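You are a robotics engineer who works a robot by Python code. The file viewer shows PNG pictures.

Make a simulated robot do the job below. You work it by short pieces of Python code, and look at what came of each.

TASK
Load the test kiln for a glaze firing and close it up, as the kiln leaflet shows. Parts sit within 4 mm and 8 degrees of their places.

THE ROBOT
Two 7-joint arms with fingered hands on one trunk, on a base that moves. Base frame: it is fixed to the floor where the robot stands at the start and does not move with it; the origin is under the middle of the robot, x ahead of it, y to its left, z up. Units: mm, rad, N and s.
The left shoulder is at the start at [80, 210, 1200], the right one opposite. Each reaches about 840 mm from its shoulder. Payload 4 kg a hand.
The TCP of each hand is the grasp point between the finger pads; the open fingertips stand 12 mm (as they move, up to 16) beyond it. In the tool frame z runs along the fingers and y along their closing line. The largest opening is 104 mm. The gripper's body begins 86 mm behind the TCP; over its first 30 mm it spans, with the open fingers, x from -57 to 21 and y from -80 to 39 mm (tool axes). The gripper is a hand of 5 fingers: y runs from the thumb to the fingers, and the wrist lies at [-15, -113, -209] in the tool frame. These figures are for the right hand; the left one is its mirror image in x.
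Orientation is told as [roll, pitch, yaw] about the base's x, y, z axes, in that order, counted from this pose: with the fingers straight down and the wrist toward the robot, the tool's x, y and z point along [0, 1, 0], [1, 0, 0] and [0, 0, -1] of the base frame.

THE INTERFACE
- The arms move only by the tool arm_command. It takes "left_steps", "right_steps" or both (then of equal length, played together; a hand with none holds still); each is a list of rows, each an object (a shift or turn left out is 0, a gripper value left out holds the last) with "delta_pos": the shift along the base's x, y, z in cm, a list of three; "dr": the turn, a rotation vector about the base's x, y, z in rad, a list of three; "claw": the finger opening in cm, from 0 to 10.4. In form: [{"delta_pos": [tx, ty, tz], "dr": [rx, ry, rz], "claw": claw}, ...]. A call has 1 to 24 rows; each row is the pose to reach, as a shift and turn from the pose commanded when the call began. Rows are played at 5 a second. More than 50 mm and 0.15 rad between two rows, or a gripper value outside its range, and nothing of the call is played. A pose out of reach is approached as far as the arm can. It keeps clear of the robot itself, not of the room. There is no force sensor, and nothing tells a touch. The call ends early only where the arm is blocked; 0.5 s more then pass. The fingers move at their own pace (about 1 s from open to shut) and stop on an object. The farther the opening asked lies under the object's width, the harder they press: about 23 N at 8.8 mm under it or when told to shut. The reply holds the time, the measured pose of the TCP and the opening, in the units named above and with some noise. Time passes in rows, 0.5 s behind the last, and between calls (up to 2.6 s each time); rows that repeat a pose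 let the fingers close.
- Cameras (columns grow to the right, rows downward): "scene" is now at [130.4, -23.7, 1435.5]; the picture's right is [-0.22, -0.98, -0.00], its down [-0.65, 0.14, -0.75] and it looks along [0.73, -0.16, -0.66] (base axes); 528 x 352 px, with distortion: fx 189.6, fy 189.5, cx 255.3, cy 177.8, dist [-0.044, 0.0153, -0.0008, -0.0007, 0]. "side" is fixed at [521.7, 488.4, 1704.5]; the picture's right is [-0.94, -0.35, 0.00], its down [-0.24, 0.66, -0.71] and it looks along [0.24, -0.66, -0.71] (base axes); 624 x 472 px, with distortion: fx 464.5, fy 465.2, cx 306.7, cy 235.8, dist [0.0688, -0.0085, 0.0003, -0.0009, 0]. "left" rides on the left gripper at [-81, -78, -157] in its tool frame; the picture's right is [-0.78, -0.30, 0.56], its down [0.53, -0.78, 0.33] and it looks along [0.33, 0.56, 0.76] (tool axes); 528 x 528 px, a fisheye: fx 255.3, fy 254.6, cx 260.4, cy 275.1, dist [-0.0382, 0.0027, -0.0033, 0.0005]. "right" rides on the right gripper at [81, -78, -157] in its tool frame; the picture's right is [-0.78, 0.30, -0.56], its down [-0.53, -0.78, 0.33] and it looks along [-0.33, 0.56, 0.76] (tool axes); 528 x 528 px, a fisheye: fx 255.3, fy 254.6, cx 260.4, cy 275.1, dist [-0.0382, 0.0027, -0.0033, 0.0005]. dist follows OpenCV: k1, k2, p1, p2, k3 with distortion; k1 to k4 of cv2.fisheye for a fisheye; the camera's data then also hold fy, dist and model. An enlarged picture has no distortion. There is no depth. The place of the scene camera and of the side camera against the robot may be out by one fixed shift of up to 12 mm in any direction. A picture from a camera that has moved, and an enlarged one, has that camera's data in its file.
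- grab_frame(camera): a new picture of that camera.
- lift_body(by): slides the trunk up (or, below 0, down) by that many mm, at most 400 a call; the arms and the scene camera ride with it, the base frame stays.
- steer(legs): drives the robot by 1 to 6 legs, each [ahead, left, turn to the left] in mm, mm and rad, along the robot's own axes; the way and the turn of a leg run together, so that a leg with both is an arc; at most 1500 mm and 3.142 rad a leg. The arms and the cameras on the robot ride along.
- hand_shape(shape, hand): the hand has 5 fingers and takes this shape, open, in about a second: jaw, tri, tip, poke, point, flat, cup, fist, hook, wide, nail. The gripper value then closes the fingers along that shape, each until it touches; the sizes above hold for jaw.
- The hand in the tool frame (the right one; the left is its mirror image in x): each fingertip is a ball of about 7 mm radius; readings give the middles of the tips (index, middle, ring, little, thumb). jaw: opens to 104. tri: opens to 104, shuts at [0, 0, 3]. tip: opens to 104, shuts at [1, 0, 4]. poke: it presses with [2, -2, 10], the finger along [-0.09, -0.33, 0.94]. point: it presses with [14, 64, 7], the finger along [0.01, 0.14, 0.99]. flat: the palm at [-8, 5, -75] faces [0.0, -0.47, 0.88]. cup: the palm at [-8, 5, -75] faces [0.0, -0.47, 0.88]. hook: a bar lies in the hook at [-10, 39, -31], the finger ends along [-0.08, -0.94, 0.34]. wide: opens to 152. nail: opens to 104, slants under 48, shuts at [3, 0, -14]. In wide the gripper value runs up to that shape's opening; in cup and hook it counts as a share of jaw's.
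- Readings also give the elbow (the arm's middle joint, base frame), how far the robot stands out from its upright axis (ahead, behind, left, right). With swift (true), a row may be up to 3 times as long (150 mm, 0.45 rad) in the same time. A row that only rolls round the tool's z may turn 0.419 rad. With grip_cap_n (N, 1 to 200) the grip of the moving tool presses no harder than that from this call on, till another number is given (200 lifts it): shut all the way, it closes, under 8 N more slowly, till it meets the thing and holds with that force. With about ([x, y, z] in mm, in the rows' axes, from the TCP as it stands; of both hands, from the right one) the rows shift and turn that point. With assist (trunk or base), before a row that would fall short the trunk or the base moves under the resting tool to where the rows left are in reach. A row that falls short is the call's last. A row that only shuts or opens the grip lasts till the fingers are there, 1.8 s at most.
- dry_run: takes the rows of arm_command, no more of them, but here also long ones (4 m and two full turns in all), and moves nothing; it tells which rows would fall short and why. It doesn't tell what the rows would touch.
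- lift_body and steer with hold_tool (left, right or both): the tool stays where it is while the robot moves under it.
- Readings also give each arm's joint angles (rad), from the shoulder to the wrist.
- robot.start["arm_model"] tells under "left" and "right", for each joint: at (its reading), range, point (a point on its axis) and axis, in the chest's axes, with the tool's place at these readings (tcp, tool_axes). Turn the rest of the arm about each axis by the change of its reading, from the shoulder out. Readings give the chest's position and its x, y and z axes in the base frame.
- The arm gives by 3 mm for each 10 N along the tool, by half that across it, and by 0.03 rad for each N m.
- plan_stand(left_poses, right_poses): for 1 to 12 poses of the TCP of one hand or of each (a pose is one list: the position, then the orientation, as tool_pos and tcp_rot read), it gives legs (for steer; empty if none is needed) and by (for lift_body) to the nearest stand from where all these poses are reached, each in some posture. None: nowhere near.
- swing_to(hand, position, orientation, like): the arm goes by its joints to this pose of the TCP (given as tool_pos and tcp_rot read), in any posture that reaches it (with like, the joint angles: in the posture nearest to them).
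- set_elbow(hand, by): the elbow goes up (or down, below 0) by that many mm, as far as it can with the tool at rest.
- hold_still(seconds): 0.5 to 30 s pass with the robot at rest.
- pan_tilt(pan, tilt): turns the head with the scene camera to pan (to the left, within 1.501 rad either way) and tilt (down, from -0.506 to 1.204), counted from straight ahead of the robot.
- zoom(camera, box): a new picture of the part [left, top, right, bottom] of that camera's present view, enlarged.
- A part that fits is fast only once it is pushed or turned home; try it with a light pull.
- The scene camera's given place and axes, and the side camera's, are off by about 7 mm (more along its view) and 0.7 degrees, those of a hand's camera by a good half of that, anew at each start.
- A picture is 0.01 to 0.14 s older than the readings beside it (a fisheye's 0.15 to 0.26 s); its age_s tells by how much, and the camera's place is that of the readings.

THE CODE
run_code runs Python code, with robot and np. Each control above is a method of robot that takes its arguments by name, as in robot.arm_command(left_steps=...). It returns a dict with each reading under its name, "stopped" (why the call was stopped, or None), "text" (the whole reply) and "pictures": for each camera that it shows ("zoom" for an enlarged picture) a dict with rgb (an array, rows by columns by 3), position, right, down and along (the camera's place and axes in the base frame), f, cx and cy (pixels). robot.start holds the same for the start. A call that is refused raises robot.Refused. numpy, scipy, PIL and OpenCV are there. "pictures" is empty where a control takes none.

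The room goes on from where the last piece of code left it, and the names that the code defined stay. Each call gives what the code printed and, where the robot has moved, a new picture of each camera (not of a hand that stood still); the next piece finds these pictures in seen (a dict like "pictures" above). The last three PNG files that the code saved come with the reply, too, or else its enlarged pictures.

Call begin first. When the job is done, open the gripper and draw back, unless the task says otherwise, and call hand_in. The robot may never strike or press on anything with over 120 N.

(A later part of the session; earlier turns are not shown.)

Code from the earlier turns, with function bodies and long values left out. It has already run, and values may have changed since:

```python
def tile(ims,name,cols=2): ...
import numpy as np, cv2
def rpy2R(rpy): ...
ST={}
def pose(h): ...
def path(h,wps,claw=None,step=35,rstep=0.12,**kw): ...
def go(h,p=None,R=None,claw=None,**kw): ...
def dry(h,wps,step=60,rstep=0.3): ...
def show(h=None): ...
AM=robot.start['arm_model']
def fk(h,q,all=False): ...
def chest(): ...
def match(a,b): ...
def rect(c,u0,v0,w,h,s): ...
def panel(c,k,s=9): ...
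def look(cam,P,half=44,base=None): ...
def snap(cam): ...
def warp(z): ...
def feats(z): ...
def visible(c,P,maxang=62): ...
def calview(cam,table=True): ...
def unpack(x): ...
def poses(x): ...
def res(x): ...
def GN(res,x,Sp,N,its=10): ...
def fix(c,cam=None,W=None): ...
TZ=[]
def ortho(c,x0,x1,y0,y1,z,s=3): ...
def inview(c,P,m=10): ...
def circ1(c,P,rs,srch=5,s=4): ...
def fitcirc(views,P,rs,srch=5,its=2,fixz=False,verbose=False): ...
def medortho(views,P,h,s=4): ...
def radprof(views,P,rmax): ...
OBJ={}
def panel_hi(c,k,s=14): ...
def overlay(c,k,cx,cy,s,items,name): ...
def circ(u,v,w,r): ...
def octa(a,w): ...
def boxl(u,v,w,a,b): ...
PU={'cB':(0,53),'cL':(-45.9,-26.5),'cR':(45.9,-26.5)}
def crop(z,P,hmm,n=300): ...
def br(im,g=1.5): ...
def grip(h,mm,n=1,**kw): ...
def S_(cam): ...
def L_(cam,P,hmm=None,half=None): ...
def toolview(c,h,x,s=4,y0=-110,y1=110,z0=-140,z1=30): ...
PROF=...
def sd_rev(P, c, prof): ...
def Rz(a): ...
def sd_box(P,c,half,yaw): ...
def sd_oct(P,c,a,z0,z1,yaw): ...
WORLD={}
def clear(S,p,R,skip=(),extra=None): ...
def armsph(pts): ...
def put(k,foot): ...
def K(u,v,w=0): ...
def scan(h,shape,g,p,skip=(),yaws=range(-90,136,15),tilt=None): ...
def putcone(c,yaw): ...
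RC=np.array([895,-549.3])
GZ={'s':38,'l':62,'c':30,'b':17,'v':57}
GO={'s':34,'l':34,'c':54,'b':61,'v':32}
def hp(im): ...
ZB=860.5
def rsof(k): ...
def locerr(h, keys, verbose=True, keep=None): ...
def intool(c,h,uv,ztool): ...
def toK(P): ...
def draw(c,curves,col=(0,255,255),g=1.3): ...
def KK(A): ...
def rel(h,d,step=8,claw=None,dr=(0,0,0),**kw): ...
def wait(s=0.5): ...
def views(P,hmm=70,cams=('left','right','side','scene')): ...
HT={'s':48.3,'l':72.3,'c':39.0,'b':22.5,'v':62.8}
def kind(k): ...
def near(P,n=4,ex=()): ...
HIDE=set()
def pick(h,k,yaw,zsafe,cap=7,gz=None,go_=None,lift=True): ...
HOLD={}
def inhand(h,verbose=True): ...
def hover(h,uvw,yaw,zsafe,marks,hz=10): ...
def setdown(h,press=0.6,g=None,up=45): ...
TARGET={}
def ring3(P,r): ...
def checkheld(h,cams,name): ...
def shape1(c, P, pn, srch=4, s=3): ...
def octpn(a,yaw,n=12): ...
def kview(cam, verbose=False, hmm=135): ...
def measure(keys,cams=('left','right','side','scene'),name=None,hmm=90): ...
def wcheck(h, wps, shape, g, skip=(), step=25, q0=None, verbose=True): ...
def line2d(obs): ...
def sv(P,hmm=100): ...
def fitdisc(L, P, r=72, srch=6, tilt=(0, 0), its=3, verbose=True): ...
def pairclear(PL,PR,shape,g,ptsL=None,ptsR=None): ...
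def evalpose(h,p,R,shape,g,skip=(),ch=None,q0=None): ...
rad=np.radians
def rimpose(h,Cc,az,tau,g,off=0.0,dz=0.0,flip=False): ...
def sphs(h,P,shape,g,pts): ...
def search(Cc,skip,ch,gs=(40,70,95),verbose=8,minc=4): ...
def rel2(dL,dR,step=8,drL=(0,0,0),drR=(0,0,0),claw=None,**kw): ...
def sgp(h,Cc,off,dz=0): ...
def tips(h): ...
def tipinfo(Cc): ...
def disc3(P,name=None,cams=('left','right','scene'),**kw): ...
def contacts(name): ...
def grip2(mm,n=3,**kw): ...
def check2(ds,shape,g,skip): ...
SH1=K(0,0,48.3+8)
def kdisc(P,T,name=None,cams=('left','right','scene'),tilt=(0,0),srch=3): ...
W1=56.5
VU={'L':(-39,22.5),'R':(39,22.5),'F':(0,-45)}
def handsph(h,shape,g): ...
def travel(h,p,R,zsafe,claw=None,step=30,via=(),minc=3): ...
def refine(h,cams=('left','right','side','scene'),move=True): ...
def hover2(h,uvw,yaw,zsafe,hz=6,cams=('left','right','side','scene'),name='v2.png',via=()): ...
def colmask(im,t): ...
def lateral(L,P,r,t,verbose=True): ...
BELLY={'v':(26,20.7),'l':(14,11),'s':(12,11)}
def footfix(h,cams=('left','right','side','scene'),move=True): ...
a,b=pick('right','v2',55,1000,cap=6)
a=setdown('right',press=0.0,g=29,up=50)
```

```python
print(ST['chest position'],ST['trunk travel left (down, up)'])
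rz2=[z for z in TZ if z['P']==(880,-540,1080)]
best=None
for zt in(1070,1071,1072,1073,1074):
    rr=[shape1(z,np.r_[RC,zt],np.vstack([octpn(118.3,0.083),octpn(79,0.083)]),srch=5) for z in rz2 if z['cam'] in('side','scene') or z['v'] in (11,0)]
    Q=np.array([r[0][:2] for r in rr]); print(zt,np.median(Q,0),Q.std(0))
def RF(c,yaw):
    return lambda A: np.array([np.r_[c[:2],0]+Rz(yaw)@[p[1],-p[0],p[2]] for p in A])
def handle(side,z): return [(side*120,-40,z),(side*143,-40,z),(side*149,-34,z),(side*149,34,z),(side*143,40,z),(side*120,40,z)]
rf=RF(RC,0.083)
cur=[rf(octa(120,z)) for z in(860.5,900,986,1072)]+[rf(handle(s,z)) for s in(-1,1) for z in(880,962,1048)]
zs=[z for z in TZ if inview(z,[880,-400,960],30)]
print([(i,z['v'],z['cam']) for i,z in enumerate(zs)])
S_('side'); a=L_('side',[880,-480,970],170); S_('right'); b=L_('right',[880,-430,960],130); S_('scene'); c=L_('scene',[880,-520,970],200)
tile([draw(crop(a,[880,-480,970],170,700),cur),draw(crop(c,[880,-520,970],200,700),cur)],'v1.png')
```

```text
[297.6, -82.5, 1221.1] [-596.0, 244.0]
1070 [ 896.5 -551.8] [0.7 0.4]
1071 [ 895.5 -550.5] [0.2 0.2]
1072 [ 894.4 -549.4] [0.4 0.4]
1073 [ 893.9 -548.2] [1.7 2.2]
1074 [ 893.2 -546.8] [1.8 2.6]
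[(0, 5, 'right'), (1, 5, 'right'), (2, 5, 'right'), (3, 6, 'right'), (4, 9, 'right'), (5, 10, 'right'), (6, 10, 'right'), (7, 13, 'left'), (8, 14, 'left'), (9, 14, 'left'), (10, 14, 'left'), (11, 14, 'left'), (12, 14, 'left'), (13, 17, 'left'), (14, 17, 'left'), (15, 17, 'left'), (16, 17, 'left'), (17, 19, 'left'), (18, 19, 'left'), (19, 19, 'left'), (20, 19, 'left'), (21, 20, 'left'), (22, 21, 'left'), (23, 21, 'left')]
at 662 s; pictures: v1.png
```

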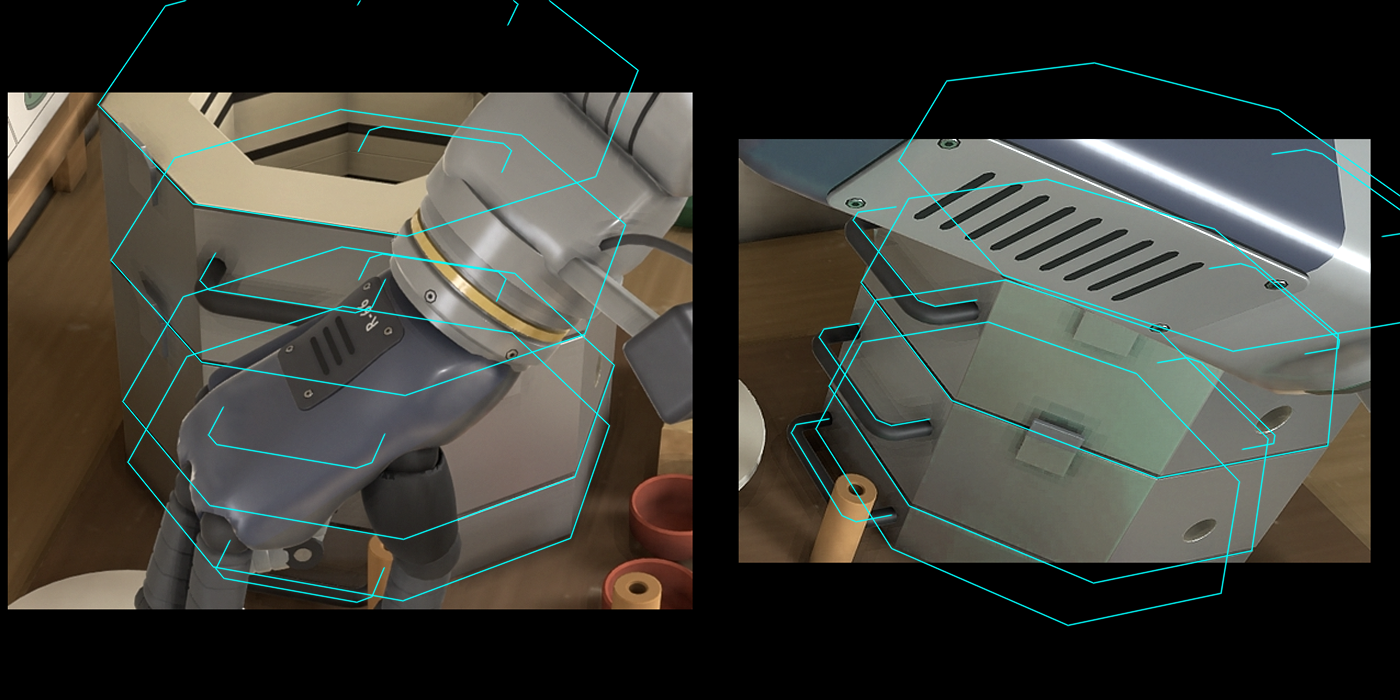

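```python
RC=np.array([895.3,-550.2]); RY=0.083; rf=RF(RC,RY)
def stackcur(rf,zs_,hz): return [rf(octa(120,z)) for z in zs_]+[rf(handle(s,z)) for s in(-1,1) for z in hz]
cur=stackcur(rf,(860.5,900.7,986,1071.2),(880.5,955,1040))
pk=[z for z in rz2 if z['cam']=='side'][:1]+[zs[i] for i in(13,19,22)]
tile([draw(crop(z,[870,-430,970],150,640),cur) for z in pk],'v1.png',2)
```

```text
at 662 s; pictures: v1.png
```

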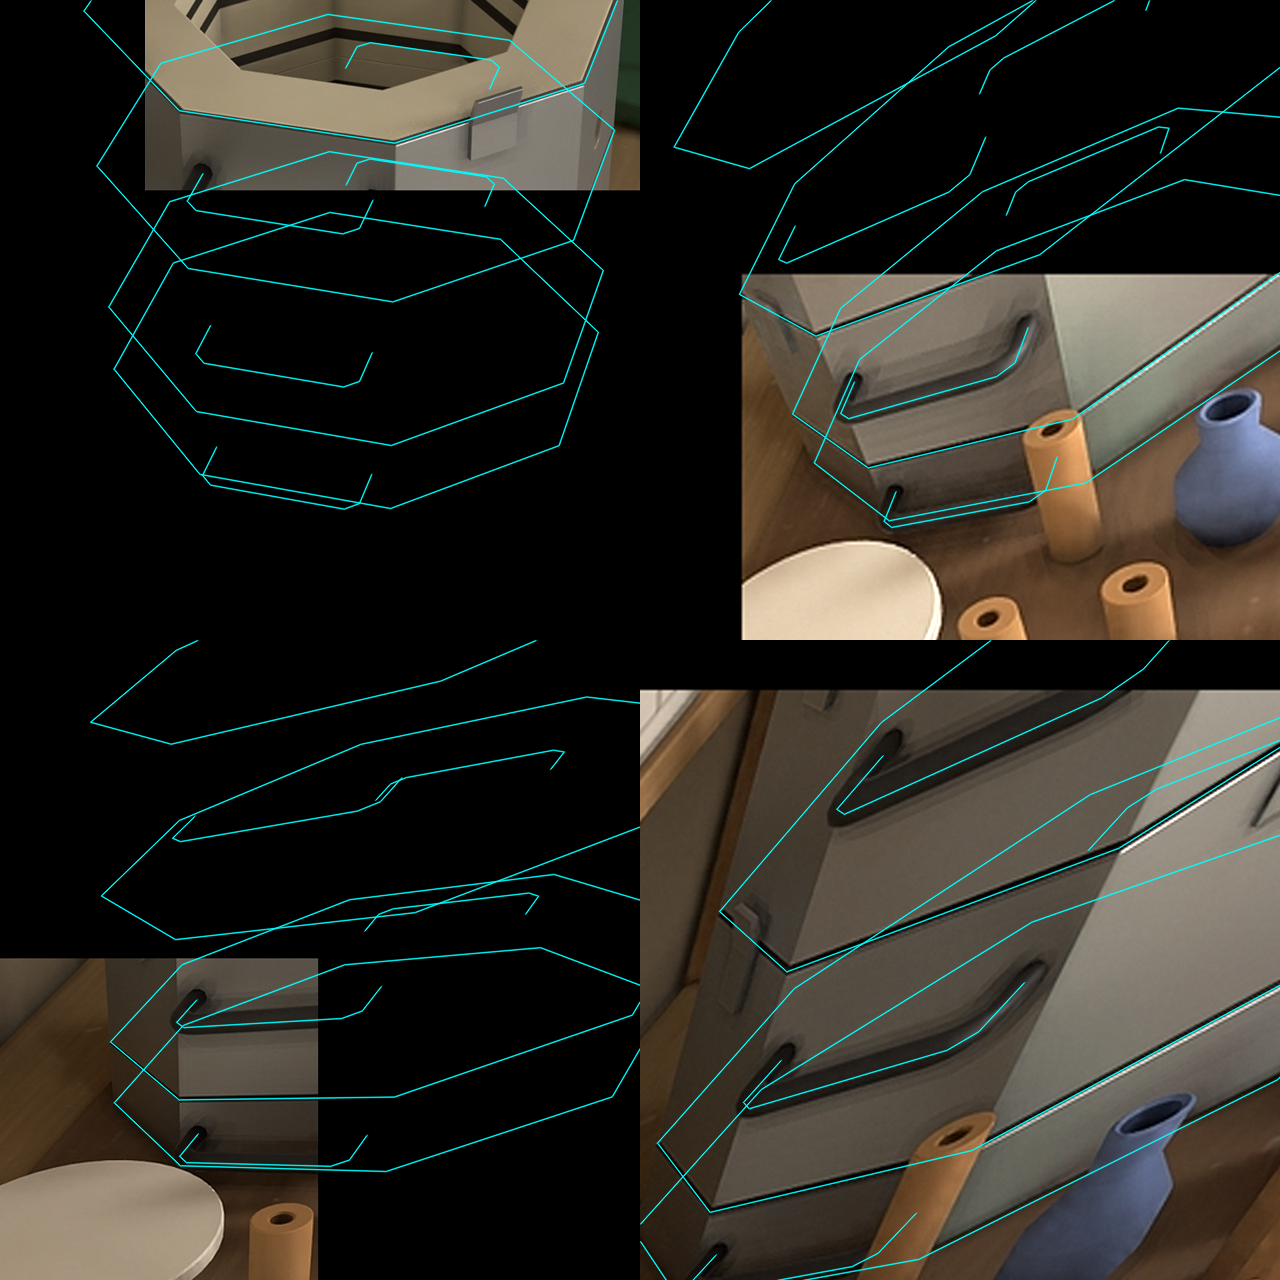

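```python
def sd_poly(P,Q,r):
    d=np.full(len(P),1e9)
    for a,b in zip(Q[:-1],Q[1:]):
        t=np.clip((P-a)@(b-a)/((b-a)@(b-a)),0,1); d=np.minimum(d,np.linalg.norm(P-a-t[:,None]*(b-a),axis=1))
    return d-r
WORLD.pop('handles',None)
for i in range(4): WORLD.pop(f'stab{i}',None)
def putstack(name,c,yaw,z0,z1,hz,tabs):
    for k in [k for k in WORLD if k.startswith(name+'_')]: WORLD.pop(k)
    WORLD[name+'_body']=(sd_oct,np.array(c[:2]),120.5,z0,z1,yaw); f=RF(np.array(c),yaw)
    for j,z in enumerate(hz):
        for s in(-1,1): WORLD[f'{name}_h{j}{"L" if s<0 else "R"}']=(sd_poly,f(handle(s,z)),5.5)
    for j,z in enumerate(tabs):
        for i in range(4): a=yaw+np.pi/4+i*np.pi/2; WORLD[f'{name}_t{j}{i}']=(sd_box,np.r_[np.array(c[:2])+125*np.array([np.cos(a),np.sin(a)]),z-3],np.array([5,13,18]),a)
WORLD.pop('stack',None); putstack('st',RC,RY,860,1071.2,(881,957,1042),(986,1071))
out=[]; Sg=handsph('right','tri',32); G=np.r_[OBJ['l2'][:2],ZB+62]; rg=np.array(AM['right']['range'])
for yaw in range(-75,106,10):
    for roll in range(-50,31,10):
        for pitch in(-25,-12,0,12,25):
            R=rpy2R([rad(roll),rad(pitch),rad(yaw)]); p=G-R@[0,0,3.5]
            c=clear(Sg,p,R,('l2',))
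            if c[0]<5: continue
            c2,e,mg,q,pts=evalpose('right',p,R,'tri',32,('l2','counter'))
            P_=Sg[:,:3]@R.T+p; m=Sg[:,2]<-15; cd=(sd_rev(P_[m],*WORLD['l2'][1:])-Sg[m,3]).min()
            if e<1 and mg>0.15 and q[3]<2.3 and cd>1: out.append((c2,yaw,roll,pitch,mg,round(cd,1)))
out.sort(key=lambda o:-(min(o[0][0],15)-0.12*abs(o[2])-0.25*abs(o[3])))
for o in out[:10]: print(o)
print(scan('right','tri',30,OBJ['v3']+[0,0,-3.3],skip=('v3',)))
```

```text
((15.9, 'st_h1L'), 45, -30, 0, 0.54, 13.1)
((17.0, 'st_h1L'), 55, -30, 0, 0.51, 13.1)
((17.3, 'st_h1L'), 65, -30, 0, 0.51, 13.1)
((14.4, 'st_h1L'), 35, -30, 0, 0.59, 13.1)
((16.5, 'st_h1L'), 15, -40, 0, 0.68, 13.6)
((19.2, 'st_h1L'), 25, -40, 0, 0.68, 13.6)
((21.8, 'st_h1L'), 35, -40, 0, 0.66, 13.6)
((23.4, 'st_h1L'), 45, -40, 0, 0.55, 13.6)
((24.5, 'st_h1L'), 55, -40, 0, 0.54, 13.6)
((22.2, 'st_body'), 65, -40, 0, 0.43, 13.6)
-60:34.6v1! -45:34.0v2! -30:31.3v2 -15:31.7v2 0:35.1v2 15:40.8v2 30:42.3v1 45:37.8v1 60:32.4v1 75:29.9v1 90:27.8v1 105:23.9v1 120:25.0v1!
at 662 s; pictures: none, as the robot has not moved
```

```python
def reseat(h,k,yaw,zsafe,cap=6,g=None):
    t=kind(k); R=rpy2R([0,0,np.radians(yaw)]); top=OBJ[k]; foot=top-[0,0,HT[t]]; G=foot+[0,0,GZ[t]+3.5]-R@[0,1,0]; g=g or GO[t]
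    travel(h,G+[0,0,22],R,zsafe,claw=g); z=kview(h); d=G-(pose(h)[0]+z['E']*0.5)
    rel(h,[d[0],d[1],0]); rel(h,[0,0,d[2]],step=6); wait(); grip(h,0,4,grip_cap_n=cap); wait(); print('gap',ST[h+'_finger_gap'])
    e=TARGET[k]-top; rel(h,[0,0,4],step=2); rel(h,[e[0],e[1],0]); wait()
    HOLD[h]=dict(k=k,dz=GZ[t]+3.5,F=TARGET[k]-[0,0,HT[t]],R=R,down=4.0); WORLD.pop(k,None)
reseat('right','v3',25,1100)
refine('right',move=False); footfix('right',move=False)
a=setdown('right',press=0.0,g=29,up=50); go('right',[750,-100,1120],rpy2R([0,0,0.6])); wait()
L=measure(['v1','v2','v3'],hmm=100,name='v3.png'); x=kdisc(SH1,SH1,cams=('left','right','side','scene'))
```

```text
clearance (12.5, 'v3', [841.0, 35.0, 1058.0]) joint margin 0.54 q [0.02, 1.55, -1.37, 1.29, 1.01, -1.31, 0.85] elbow [ 675. -314. 1210.]
gap 11.0
 left shift [-0.1 -0.4] top [3.2 0.1] 1.84; right shift [ 0.2 -0.8] top [ 3.3 -0.1] 1.79; side shift [-0.1 -0.4] top [2.6 0.5] 1.79; scene shift [ 0.2 -0.4] top [-5.  -2.5] 1.28;
 top off [ 3.3 -0.  -0.2] res [0.1 0.2 0.6]
 left: r 19.3 o -0.1 right: r 17.0 o -2.6 side: r 19.3 o -0.8 scene: r 19.3 o -0.2
top [ 2.9 -0.4] belly [0.4 0.3] foot [-1.3  0.8]
down [ 1.  -0.6  0.1]
v1 error (u,v) [-0.6 -0.6] res [0.3 0.4 0.4 0.2]
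v2 error (u,v) [0.9 0.4] res [0.3 0.4 0.4 0.1]
v3 error (u,v) [-1.   1.5] res [0.4 0.3 0.5 0.2]
left [-0.2 -0.3] right [ 0.9 -1.5] side [-0.1 -0.4] scene [ 0.4 -0.3] disc [814.4  72.7 976.6] slopes [0.004, -0.002] inliers 315 of 330
  off target [-0.1  0.5  0.4]
at 688 s; pictures: scene, side, v3.png
```

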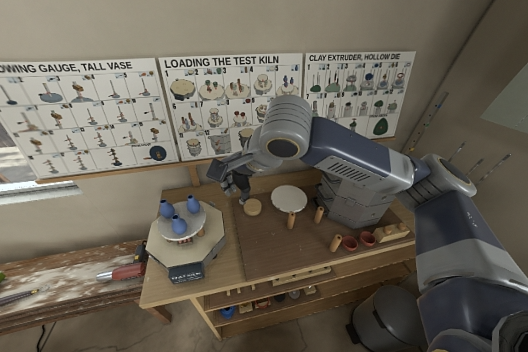

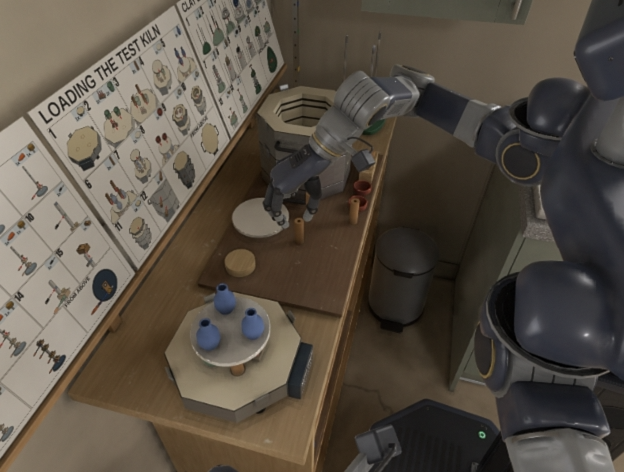

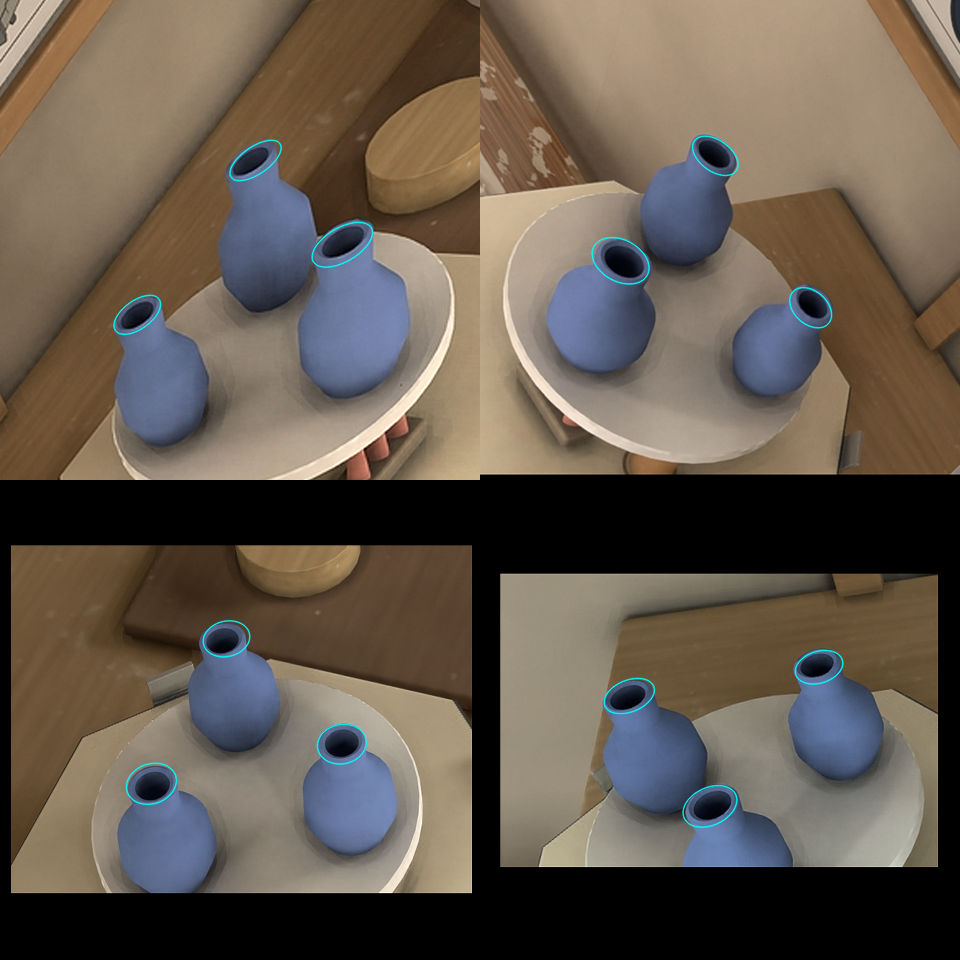

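```python
def footfix(h,cams=('left','right','side','scene'),move=True,mix=0.0):
    H=HOLD[h]; k=H['k']; t=kind(k); w,r=BELLY[t]; F=H['F']+[0,0,H['down']]; top=F+[0,0,HT[t]]; L=[]; obs=[]
    for cam in cams:
        z=kview(cam)
        if z is None or np.abs(z['E']).max()>3.5: continue
        zz=L_(cam,F+[0,0,HT[t]/2],70); zz['position']=zz['position']+z['E']; L.append(zz)
        if circ1(zz,top,rsof(k),4)[1]>{'v':1.5}.get(t,1.7): obs.append(zz)
    o=lateral(L,F+[0,0,w],r,t); X,e=fitcirc(obs,top,rsof(k),srch=4,fixz=True); dt=(X-top)[:2]
    if o is None: print('no belly; top',dt); return
    f=o*(1-mix)+dt*mix; print('top',dt,'low part',o,'tilt deg',np.degrees(np.linalg.norm(dt-o)/(HT[t]-w)).round(1))
    if move and 0.8<np.linalg.norm(f)<8: rel(h,[-f[0],-f[1],0]); wait()
    return f
a,b=pick('right','l1',0,1000,cap=6)
hover2('right',(*PU['cB'],W1),3,1135,via=[([790,-150,1135],rpy2R([0,0,0.1]))]); footfix('right',mix=0.15)
```

```text
clearance (15.5, 'l1', [816.0, -282.0, 955.0]) joint margin 0.53 q [0.96, 1.19, -1.53, 1.83, 0.72, -1.27, 0.88] elbow [ 519. -531. 1118.]
right landmarks [('l1', [1.0, -0.2], 2.81), ('l2', [1.3, 3.9], 1.48), ('l3', [0.6, -0.5], 3.18), ('b1', [0.7, -0.5], 1.53)] -> [ 1.   0.6 -0. ]
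at grasp [-1.7 -0.8 -0.2]
gap 13.0 [[9.3, 15.0, 4.0], [-8.2, 14.1, 5.1], [-25.2, -4.9, -63.6], [-36.3, -6.4, -69.1], [-0.2, -15.8, 2.6]]
gap 13.5
clearance (16.7, 'v3', [866.0, 76.0, 1063.0]) joint margin 0.41 q [-0.26, 1.62, -1.49, 0.95, 0.98, -1.41, 1.19] elbow [ 670. -232. 1244.]
 left shift [-0.1 -0.4] top [ 4.1 -1.5] 2.02; right shift [-0.7 -0.8] top [ 1.3 -0.5] 2.42; side shift [-0.1 -0.4] top [ 1.9 -0.6] 2.15; scene shift [ 0.1 -0.3] top [3.1 1. ] 1.52;
 top off [0.2 1.2 2.8] res [0.1 0.5 0.1]
 left:hidden right: r 10.8 o 0.8 side: r 10.7 o 0.7 scene: r 0.4 o -0.0
top [-1.4  1.5] low part [-0.4 -0.6] tilt deg 2.2
at 717 s; pictures: scene, right, side, v2.png
```

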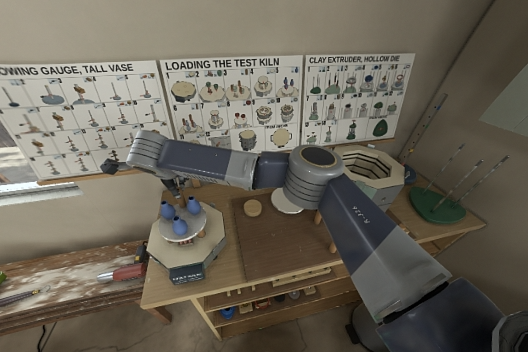

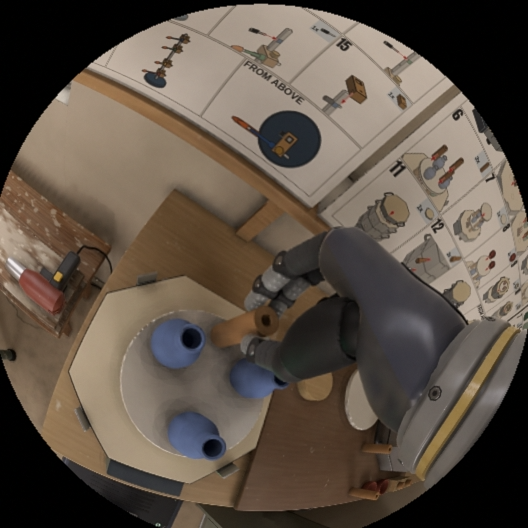

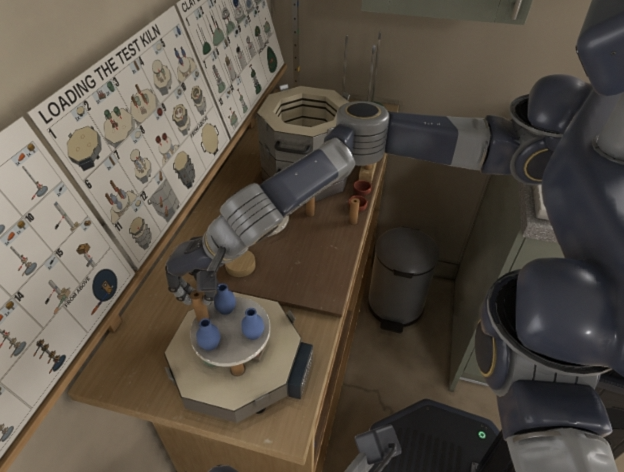

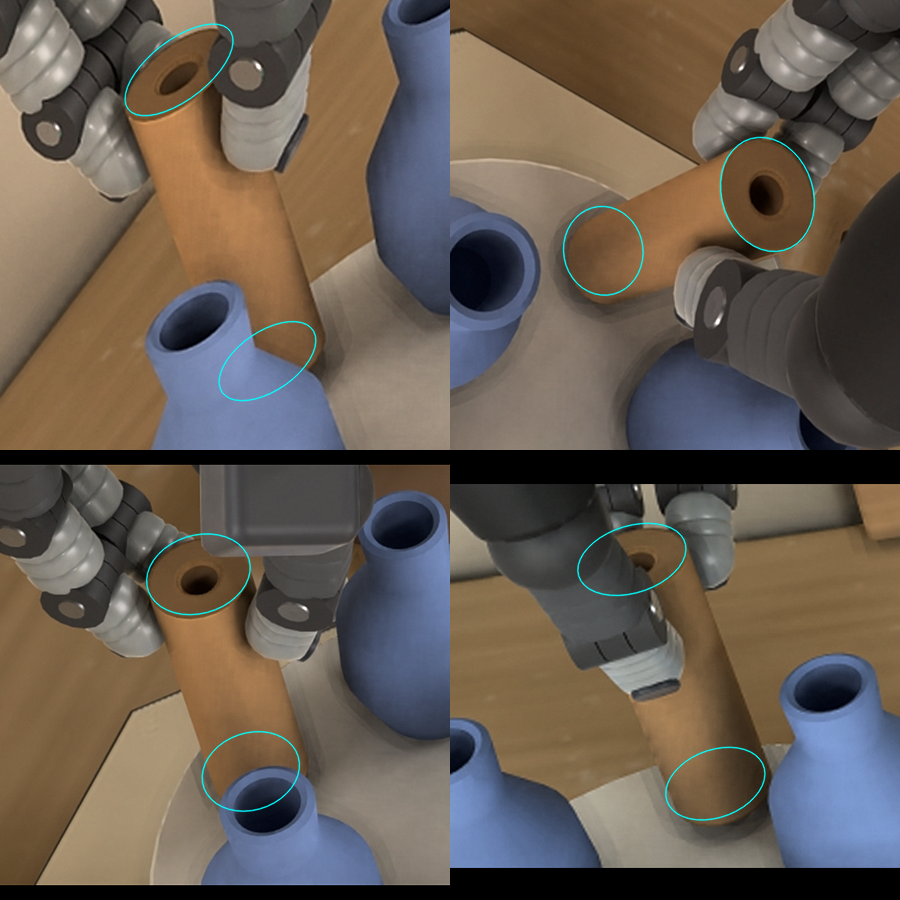

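```python
a=setdown('right',press=-0.3,g=30,up=55); go('right',[760,-120,1130],rpy2R([0,0,0.5])); wait()
L=measure(['l1'],name='v3.png')
def scan2(h,shape,g,P,roll,skip=(),yaws=range(-60,136,10)):
    out=[]
    for a in yaws:
        R=rpy2R([rad(roll),0,rad(a)]); p=np.array(P)-R@[0,0,3.5]; S=handsph(h,shape,g)
        c2,e,mg,q,pts=evalpose(h,p,R,shape,g,skip)
        if e>1.5: continue
        c=min([c2]+[clear(S,p+[0,0,dz],R,skip) for dz in(10,25,50)]); out.append(f'{a}:{c[0]}{c[1]}'+('!' if mg<0.15 or q[3]<0.6 else ''))
    return ' '.join(out)
for k in('cL','cR'):
    for roll in(0,-30): print(k,roll,scan2('right','tri',30,K(*PU[k],W1+62),roll))
    print(k,'left',scan2('left','tri',30,K(*PU[k],W1+62),0,yaws=range(-130,30,10)))
```

```text
down [-3.2 -0.6 -1.5]
l1 error (u,v) [-0.3 -0.7] res [0.7 0.3 0.4 0.2]
cL 0 -50:10.6v1! -40:7.3v1! -30:5.3v1 -20:4.9v1 -10:6.2v1 0:4.5v1 10:2.6v1 20:2.7v1 30:4.8v1 40:8.5v1 50:11.4v2 60:9.0v2 70:7.8v2 80:8.0v2 90:9.6v2 100:12.3v2 110:15.9v2 120:20.0v2! 130:19.2v1!
cL -30 0:5.8v1! 10:5.5v1 20:6.9v1 30:9.7v1 40:11.9v1 50:12.8v2 60:10.5v2 70:8.1v2 80:6.6v2 90:6.6v2 100:8.1v2 110:10.7v2 120:13.6v2 130:17.5v2
cL left -130:4.0v2! -120:3.7v2! -110:4.8v2 -100:7.5v2 -90:6.1v2 -80:6.4v2 -70:8.3v2 -60:11.5v2 -50:10.4v1 -40:6.3v1 -30:3.4v1 -20:2.4v1 -10:3.4v1 0:5.7v1 10:5.3v1 20:4.9v1
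cR 0 -60:6.6v2! -50:7.7v2! -40:10.1v2! -30:11.3v3! -20:8.5v3 -10:7.0v3 0:7.3v3 10:6.9v3 20:4.8v3 30:4.4v3 40:5.3v3 50:8.0v3 60:11.9v3 70:10.2v2 80:6.9v2 90:5.0v2 100:4.7v2 110:6.1v2 120:4.1v2 130:2.3v2
cR -30 -30:4.7v3! -20:1.9v3! -10:1.3v3! 0:3.1v3! 10:6.9v3 20:7.3v3 30:7.6v3 40:9.6v3 50:12.7v3 60:8.8v2 70:3.9v2 80:0.5v2 90:-0.8v2 100:0.3v2 110:3.6v2 120:5.5v2 130:5.4v2
cR left -130:16.6v3 -120:20.7v3 -110:18.7v2 -100:14.6v2 -90:11.0v2 -80:8.3v2 -70:6.8v2 -60:6.6v2 -50:7.7v2 -40:10.1v2 -30:10.7v3 -20:7.0v3 -10:4.8v3 0:4.4v3 10:5.2v3 20:8.0v3
at 730 s; pictures: scene, right, side, v3.png
```

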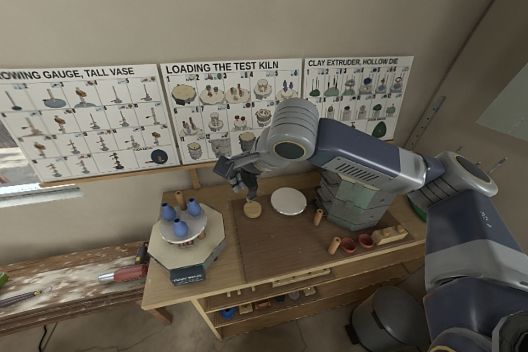

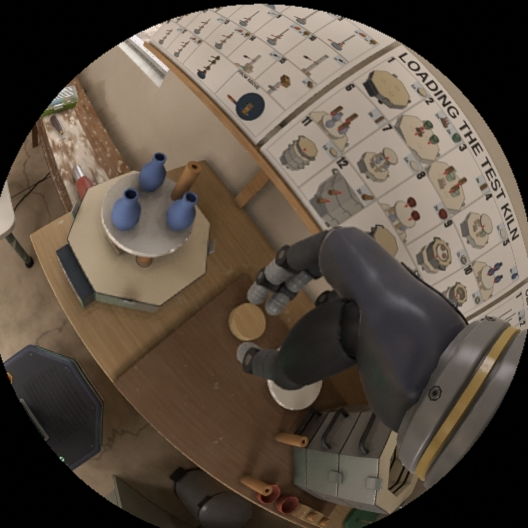

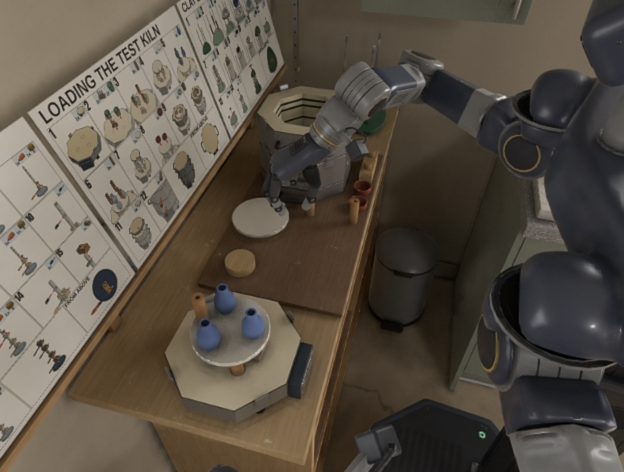

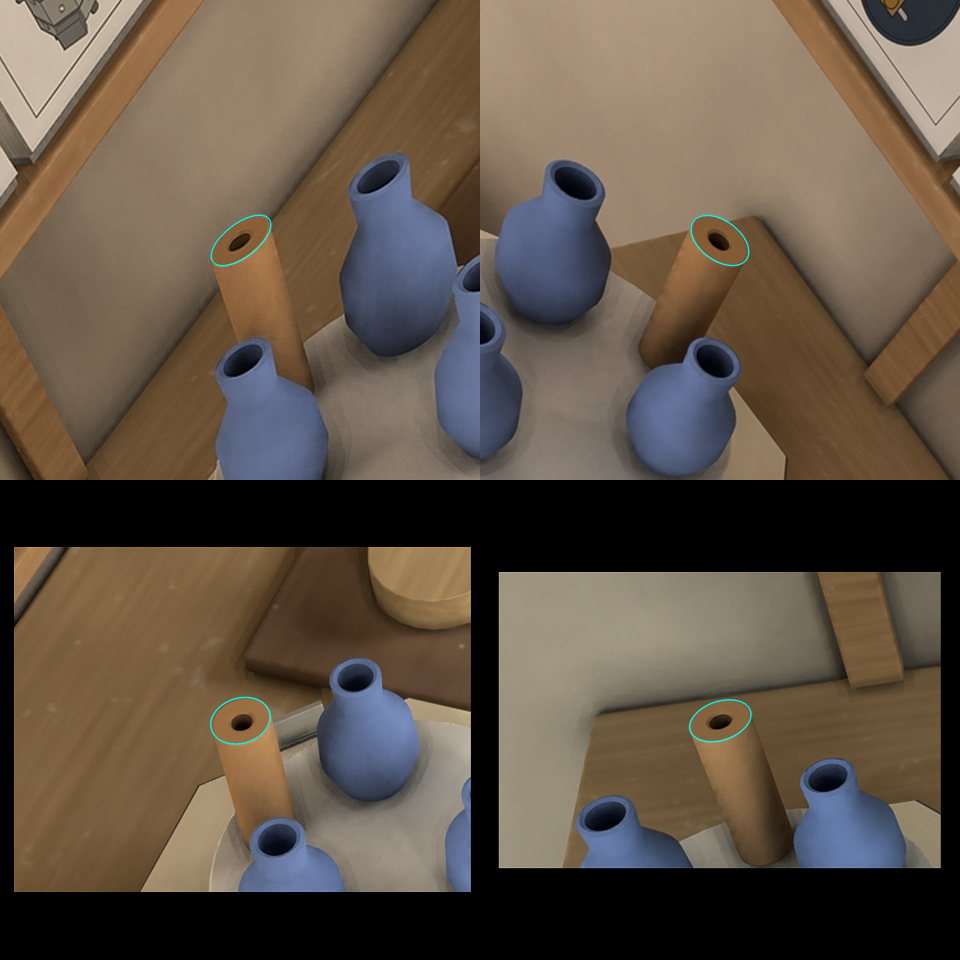

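```python
print(ST['chest position'])
a,b=pick('right','l3',60,1010,cap=6)
hover2('right',(*PU['cL'],W1),112,1135,via=[([700,-200,1135],rpy2R([0,0,1.2]))]); footfix('right',mix=0.15)
```

```text
[297.7, -84.1, 1244.6]
clearance (15.4, 'l3', [710.0, -400.0, 955.0]) joint margin 0.38 q [1.49, 1.03, -1.38, 1.68, 1.56, -1.41, -0.94] elbow [ 378. -548. 1087.]
right landmarks [('l3', [0.7, -1.7], 2.42), ('b1', [0.8, -2.1], 1.83), ('l2', [-5.0, 5.0], 1.21), ('b2', [1.4, -0.8], 1.92)] -> [ 1.5 -1.7 -1. ]
at grasp [-1.9  1.6  0.9]
gap 16.0 [[8.8, 11.0, 4.0], [-8.1, 14.9, 2.9], [-25.0, -4.0, -64.7], [-37.1, -6.1, -70.0], [0.0, -16.1, 2.4]]
gap 16.0
clearance (18.3, 'v1', [785.0, 115.0, 1063.0]) joint margin 0.37 q [-0.28, 1.53, -1.25, 0.62, 1.85, -1.4, -1.08] elbow [ 668. -226. 1223.]
 left shift [-0.1 -0.3] top [-4.8  2.8] 1.46; right shift [0.9 0.6] top [2.8 0.3] 2.31; side shift [-0.1 -0.4] top [1.6 1.6] 1.39; scene shift [ 0.5 -0.4] top [1.7 0.5] 2.51;
 top off [ 3.3  1.6 -2. ] res [0.1 0.1]
 left shift [-0.1 -0.3] top [-4. -5.] 1.35; right shift [0.8 0.3] top [1.  0.9] 2.50; side shift [-0.1 -0.4] top [ 0.4 -1.3] 1.43; scene shift [ 0.5 -0.3] top [1.8 0.3] 2.61;
 top off [ 0.4 -0.4  1.7] res [0.1 0.1]
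 left: r 10.9 o 0.8 right: r 10.9 o -0.2 side: r 9.8 o 3.2 scene: r 6.6 o -3.3
top [ 0.2 -0.4] low part [-0.5 -0.6] tilt deg 0.7
at 763 s; pictures: scene, right, side, v2.png
```

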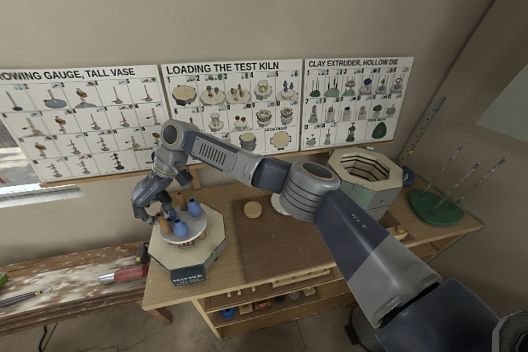

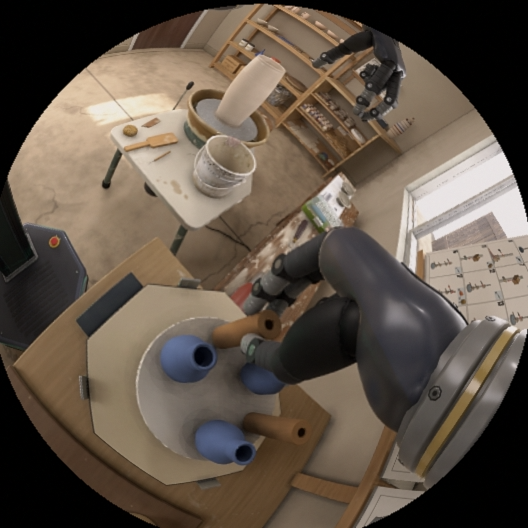

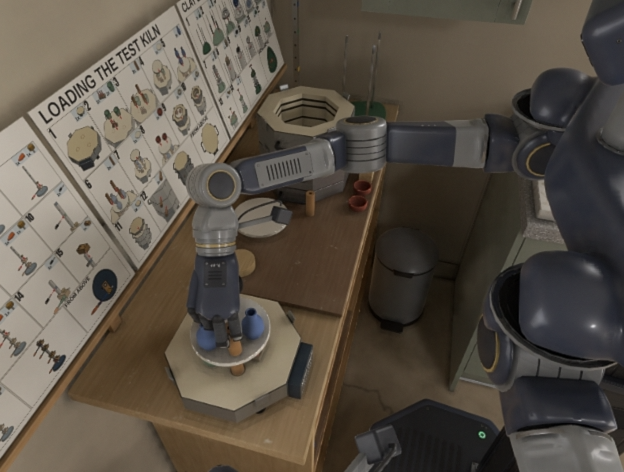

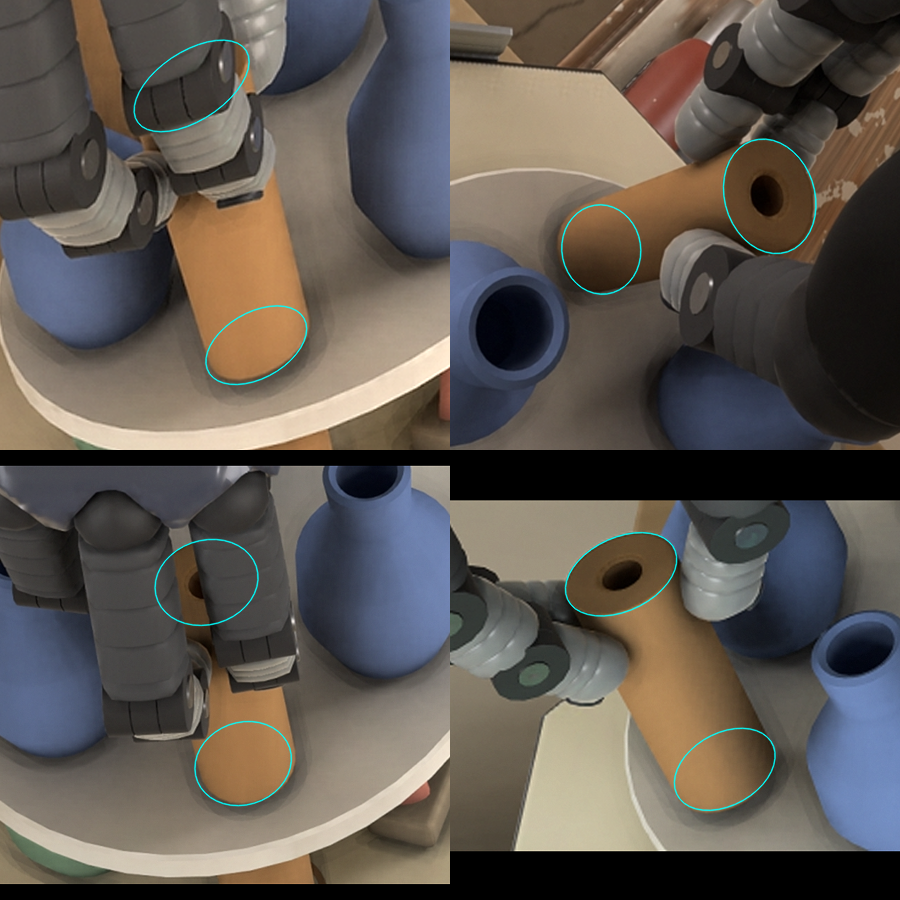

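```python
a=setdown('right',press=0.3,g=30,up=60); go('right',[740,-120,1130],rpy2R([0,0,0.9])); wait()
L=measure(['l1','l3'],name='v3.png')
h='right'; k='l2'; R2=rpy2R([rad(-33),0,rad(50)]); G=np.r_[OBJ[k][:2],ZB+62]-R2@[0,1,3.5]; zt=R2[:,2]
wp=[(G-zt*90+[0,0,60],R2),(G-zt*50,R2),(G-zt*28,R2)]
c_=wcheck(h,wp+[(G,R2)],'tri',32,skip=('l2',),step=10); t=dry(h,wp+[(G,R2)]); print(t)
if c_>8 and 'every row' in t:
    path(h,wp,claw=32,step=25); wait(); E=locerr(h,['l2','sh2','b1']); show(h)
    L=views(G,80,('right','side','scene')); tile([br(z) for z in L],'v1.png',3)
```

```text
down [-4.6 -3.1  0.6]
l1 error (u,v) [-0.4 -0.8] res [0.2 0.3 0.2 0.2]
l3 error (u,v) [-0.2 -0.8] res [0.1 0.3 0.1 0.1]
clearance (18.7, 'st_h1L', [824.0, -390.0, 925.0]) joint margin 0.47 q [1.38, 1.06, -1.7, 1.77, 0.84, -0.74, -0.54] elbow [ 408. -553. 1103.]
every row is in reach
right fingertips at the last pose, as now bent (base frame): [[834.0, -369.0, 918.0], [846.0, -379.0, 927.0], [813.0, -389.0, 986.0], [817.0, -393.0, 997.0], [812.0, -407.0, 923.0]]
right landmarks [('l2', [-0.7, -1.2], 2.01), ('sh2', [1.0, -0.9], 2.0), ('b1', [-0.5, -0.5], 1.96)] -> [-0.4 -0.9  0.1]
right [812.3, -378.6, 949.7] [-0.575, 0.008, 0.88] gap 33.3 elbow [406.0, -557.0, 1107.0] q [1.39, 1.07, -1.66, 1.86, 0.83, -0.83, -0.51]
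at 784 s; pictures: scene, right, side, v3.png, v1.png
```

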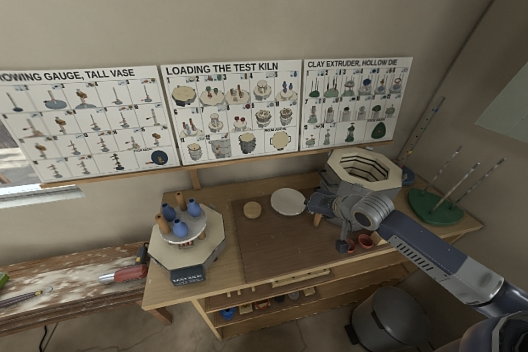

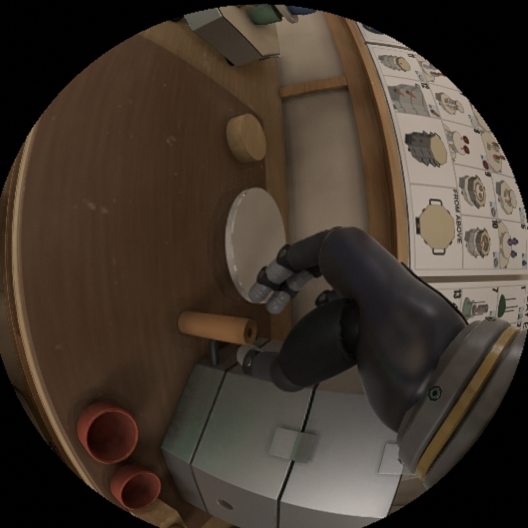

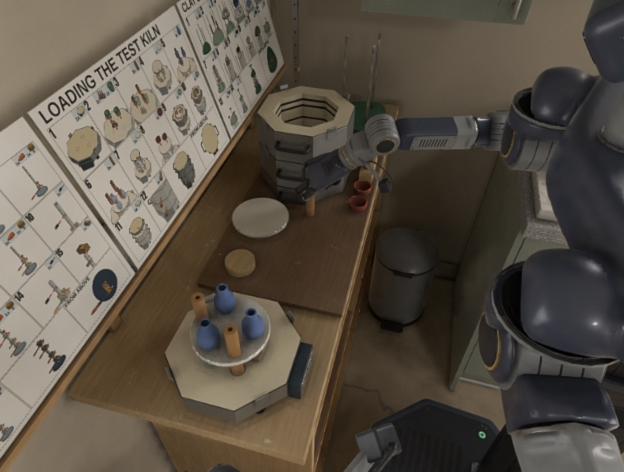

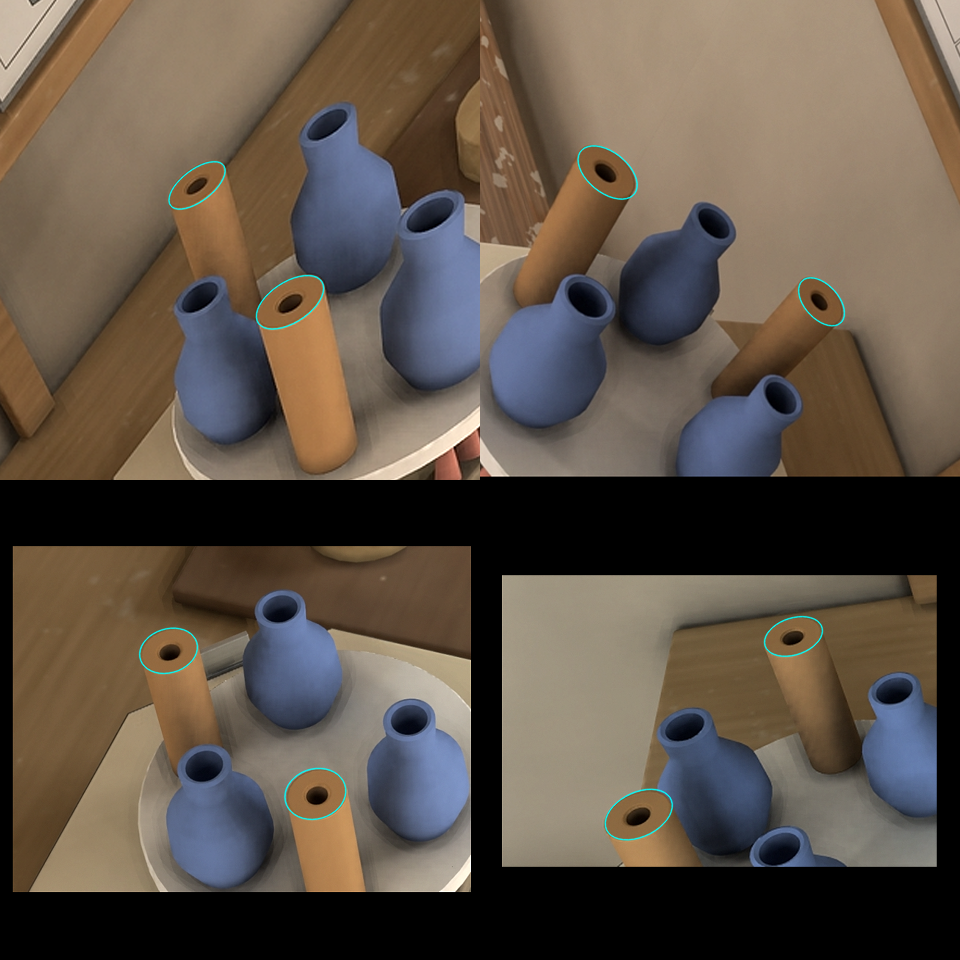

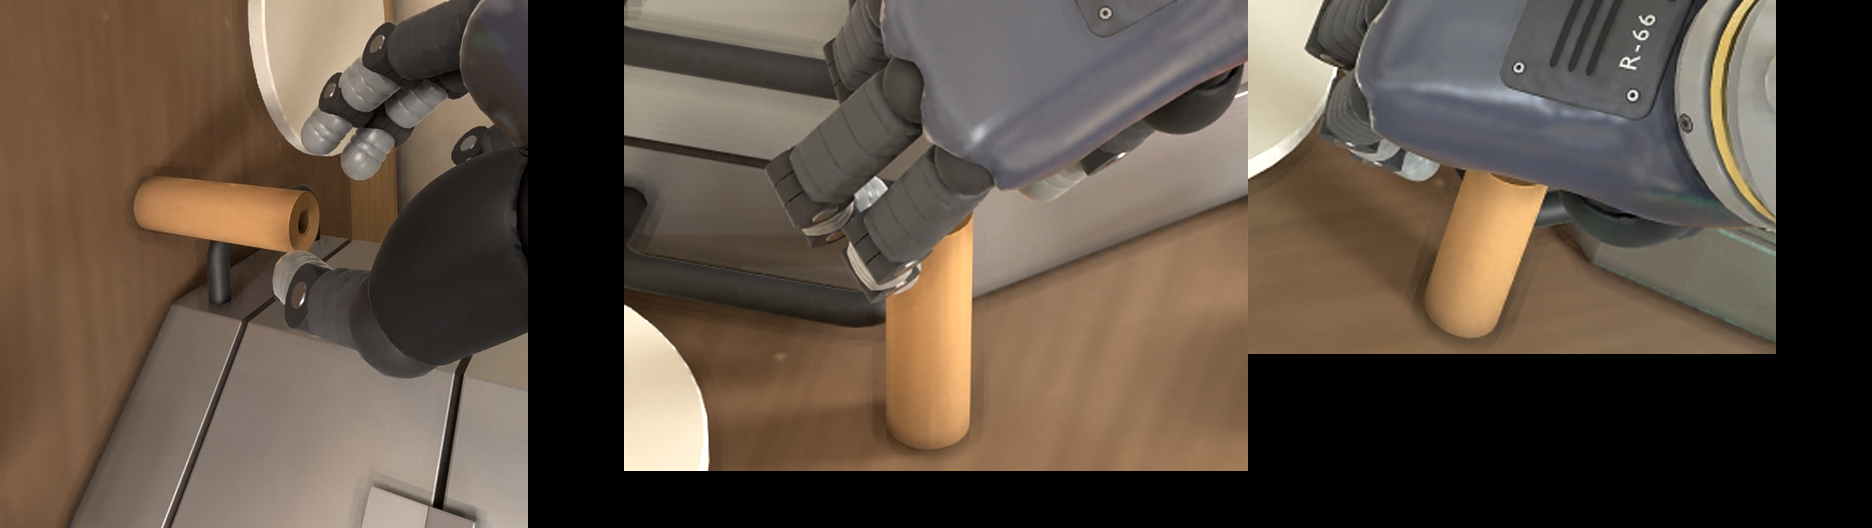

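```python
G=G-[0,0,2]
d=G-(pose(h)[0]+E*0.7); lat=d-zt*(d@zt); rel(h,lat); rel(h,zt*(d@zt),step=6); wait(); print(pose(h)[0]-G)
grip(h,0,4,grip_cap_n=6); wait(); print(ST[h+'_finger_gap'],ST[h+'_fingertips'])
HOLD[h]=dict(k=k,dz=G[2]-ZB); WORLD.pop(k); HIDE.add(k)
snap(h); a=L_(h,G-[0,0,25],60)
rel(h,[0,0,6],step=3); rel(h,[-45,40,8],step=10); wait()
F=np.r_[OBJ[k][:2],ZB]+[-45,40,14]
L=views(F+[0,0,36],70,('right','side','scene')); 
tile([br(a)]+[draw(crop(z,F+[0,0,36],55,528),[ring3(F,11),ring3(F+[0,0,72.3],11)]) for z in L],'v1.png',2)
print(lateral(L,F+[0,0,10],11,'l'),lateral(L,F+[0,0,42],11,'l'))
```

```text
[ 0.3 -0.3 -0.3]
15.2 [[9.1, 13.5, 4.4], [-8.5, 11.5, 2.1], [-24.9, -4.4, -63.3], [-36.5, -6.5, -69.3], [0.2, -18.1, 3.5]]
 right: r 19.0 o -0.0 side: r 11.5 o 0.3 scene: r 7.7 o -2.2
 right: r 19.0 o -0.0 side: r 7.1 o 5.5 scene: r 9.3 o 1.4
None None
at 794 s; pictures: scene, right, side, v1.png
```

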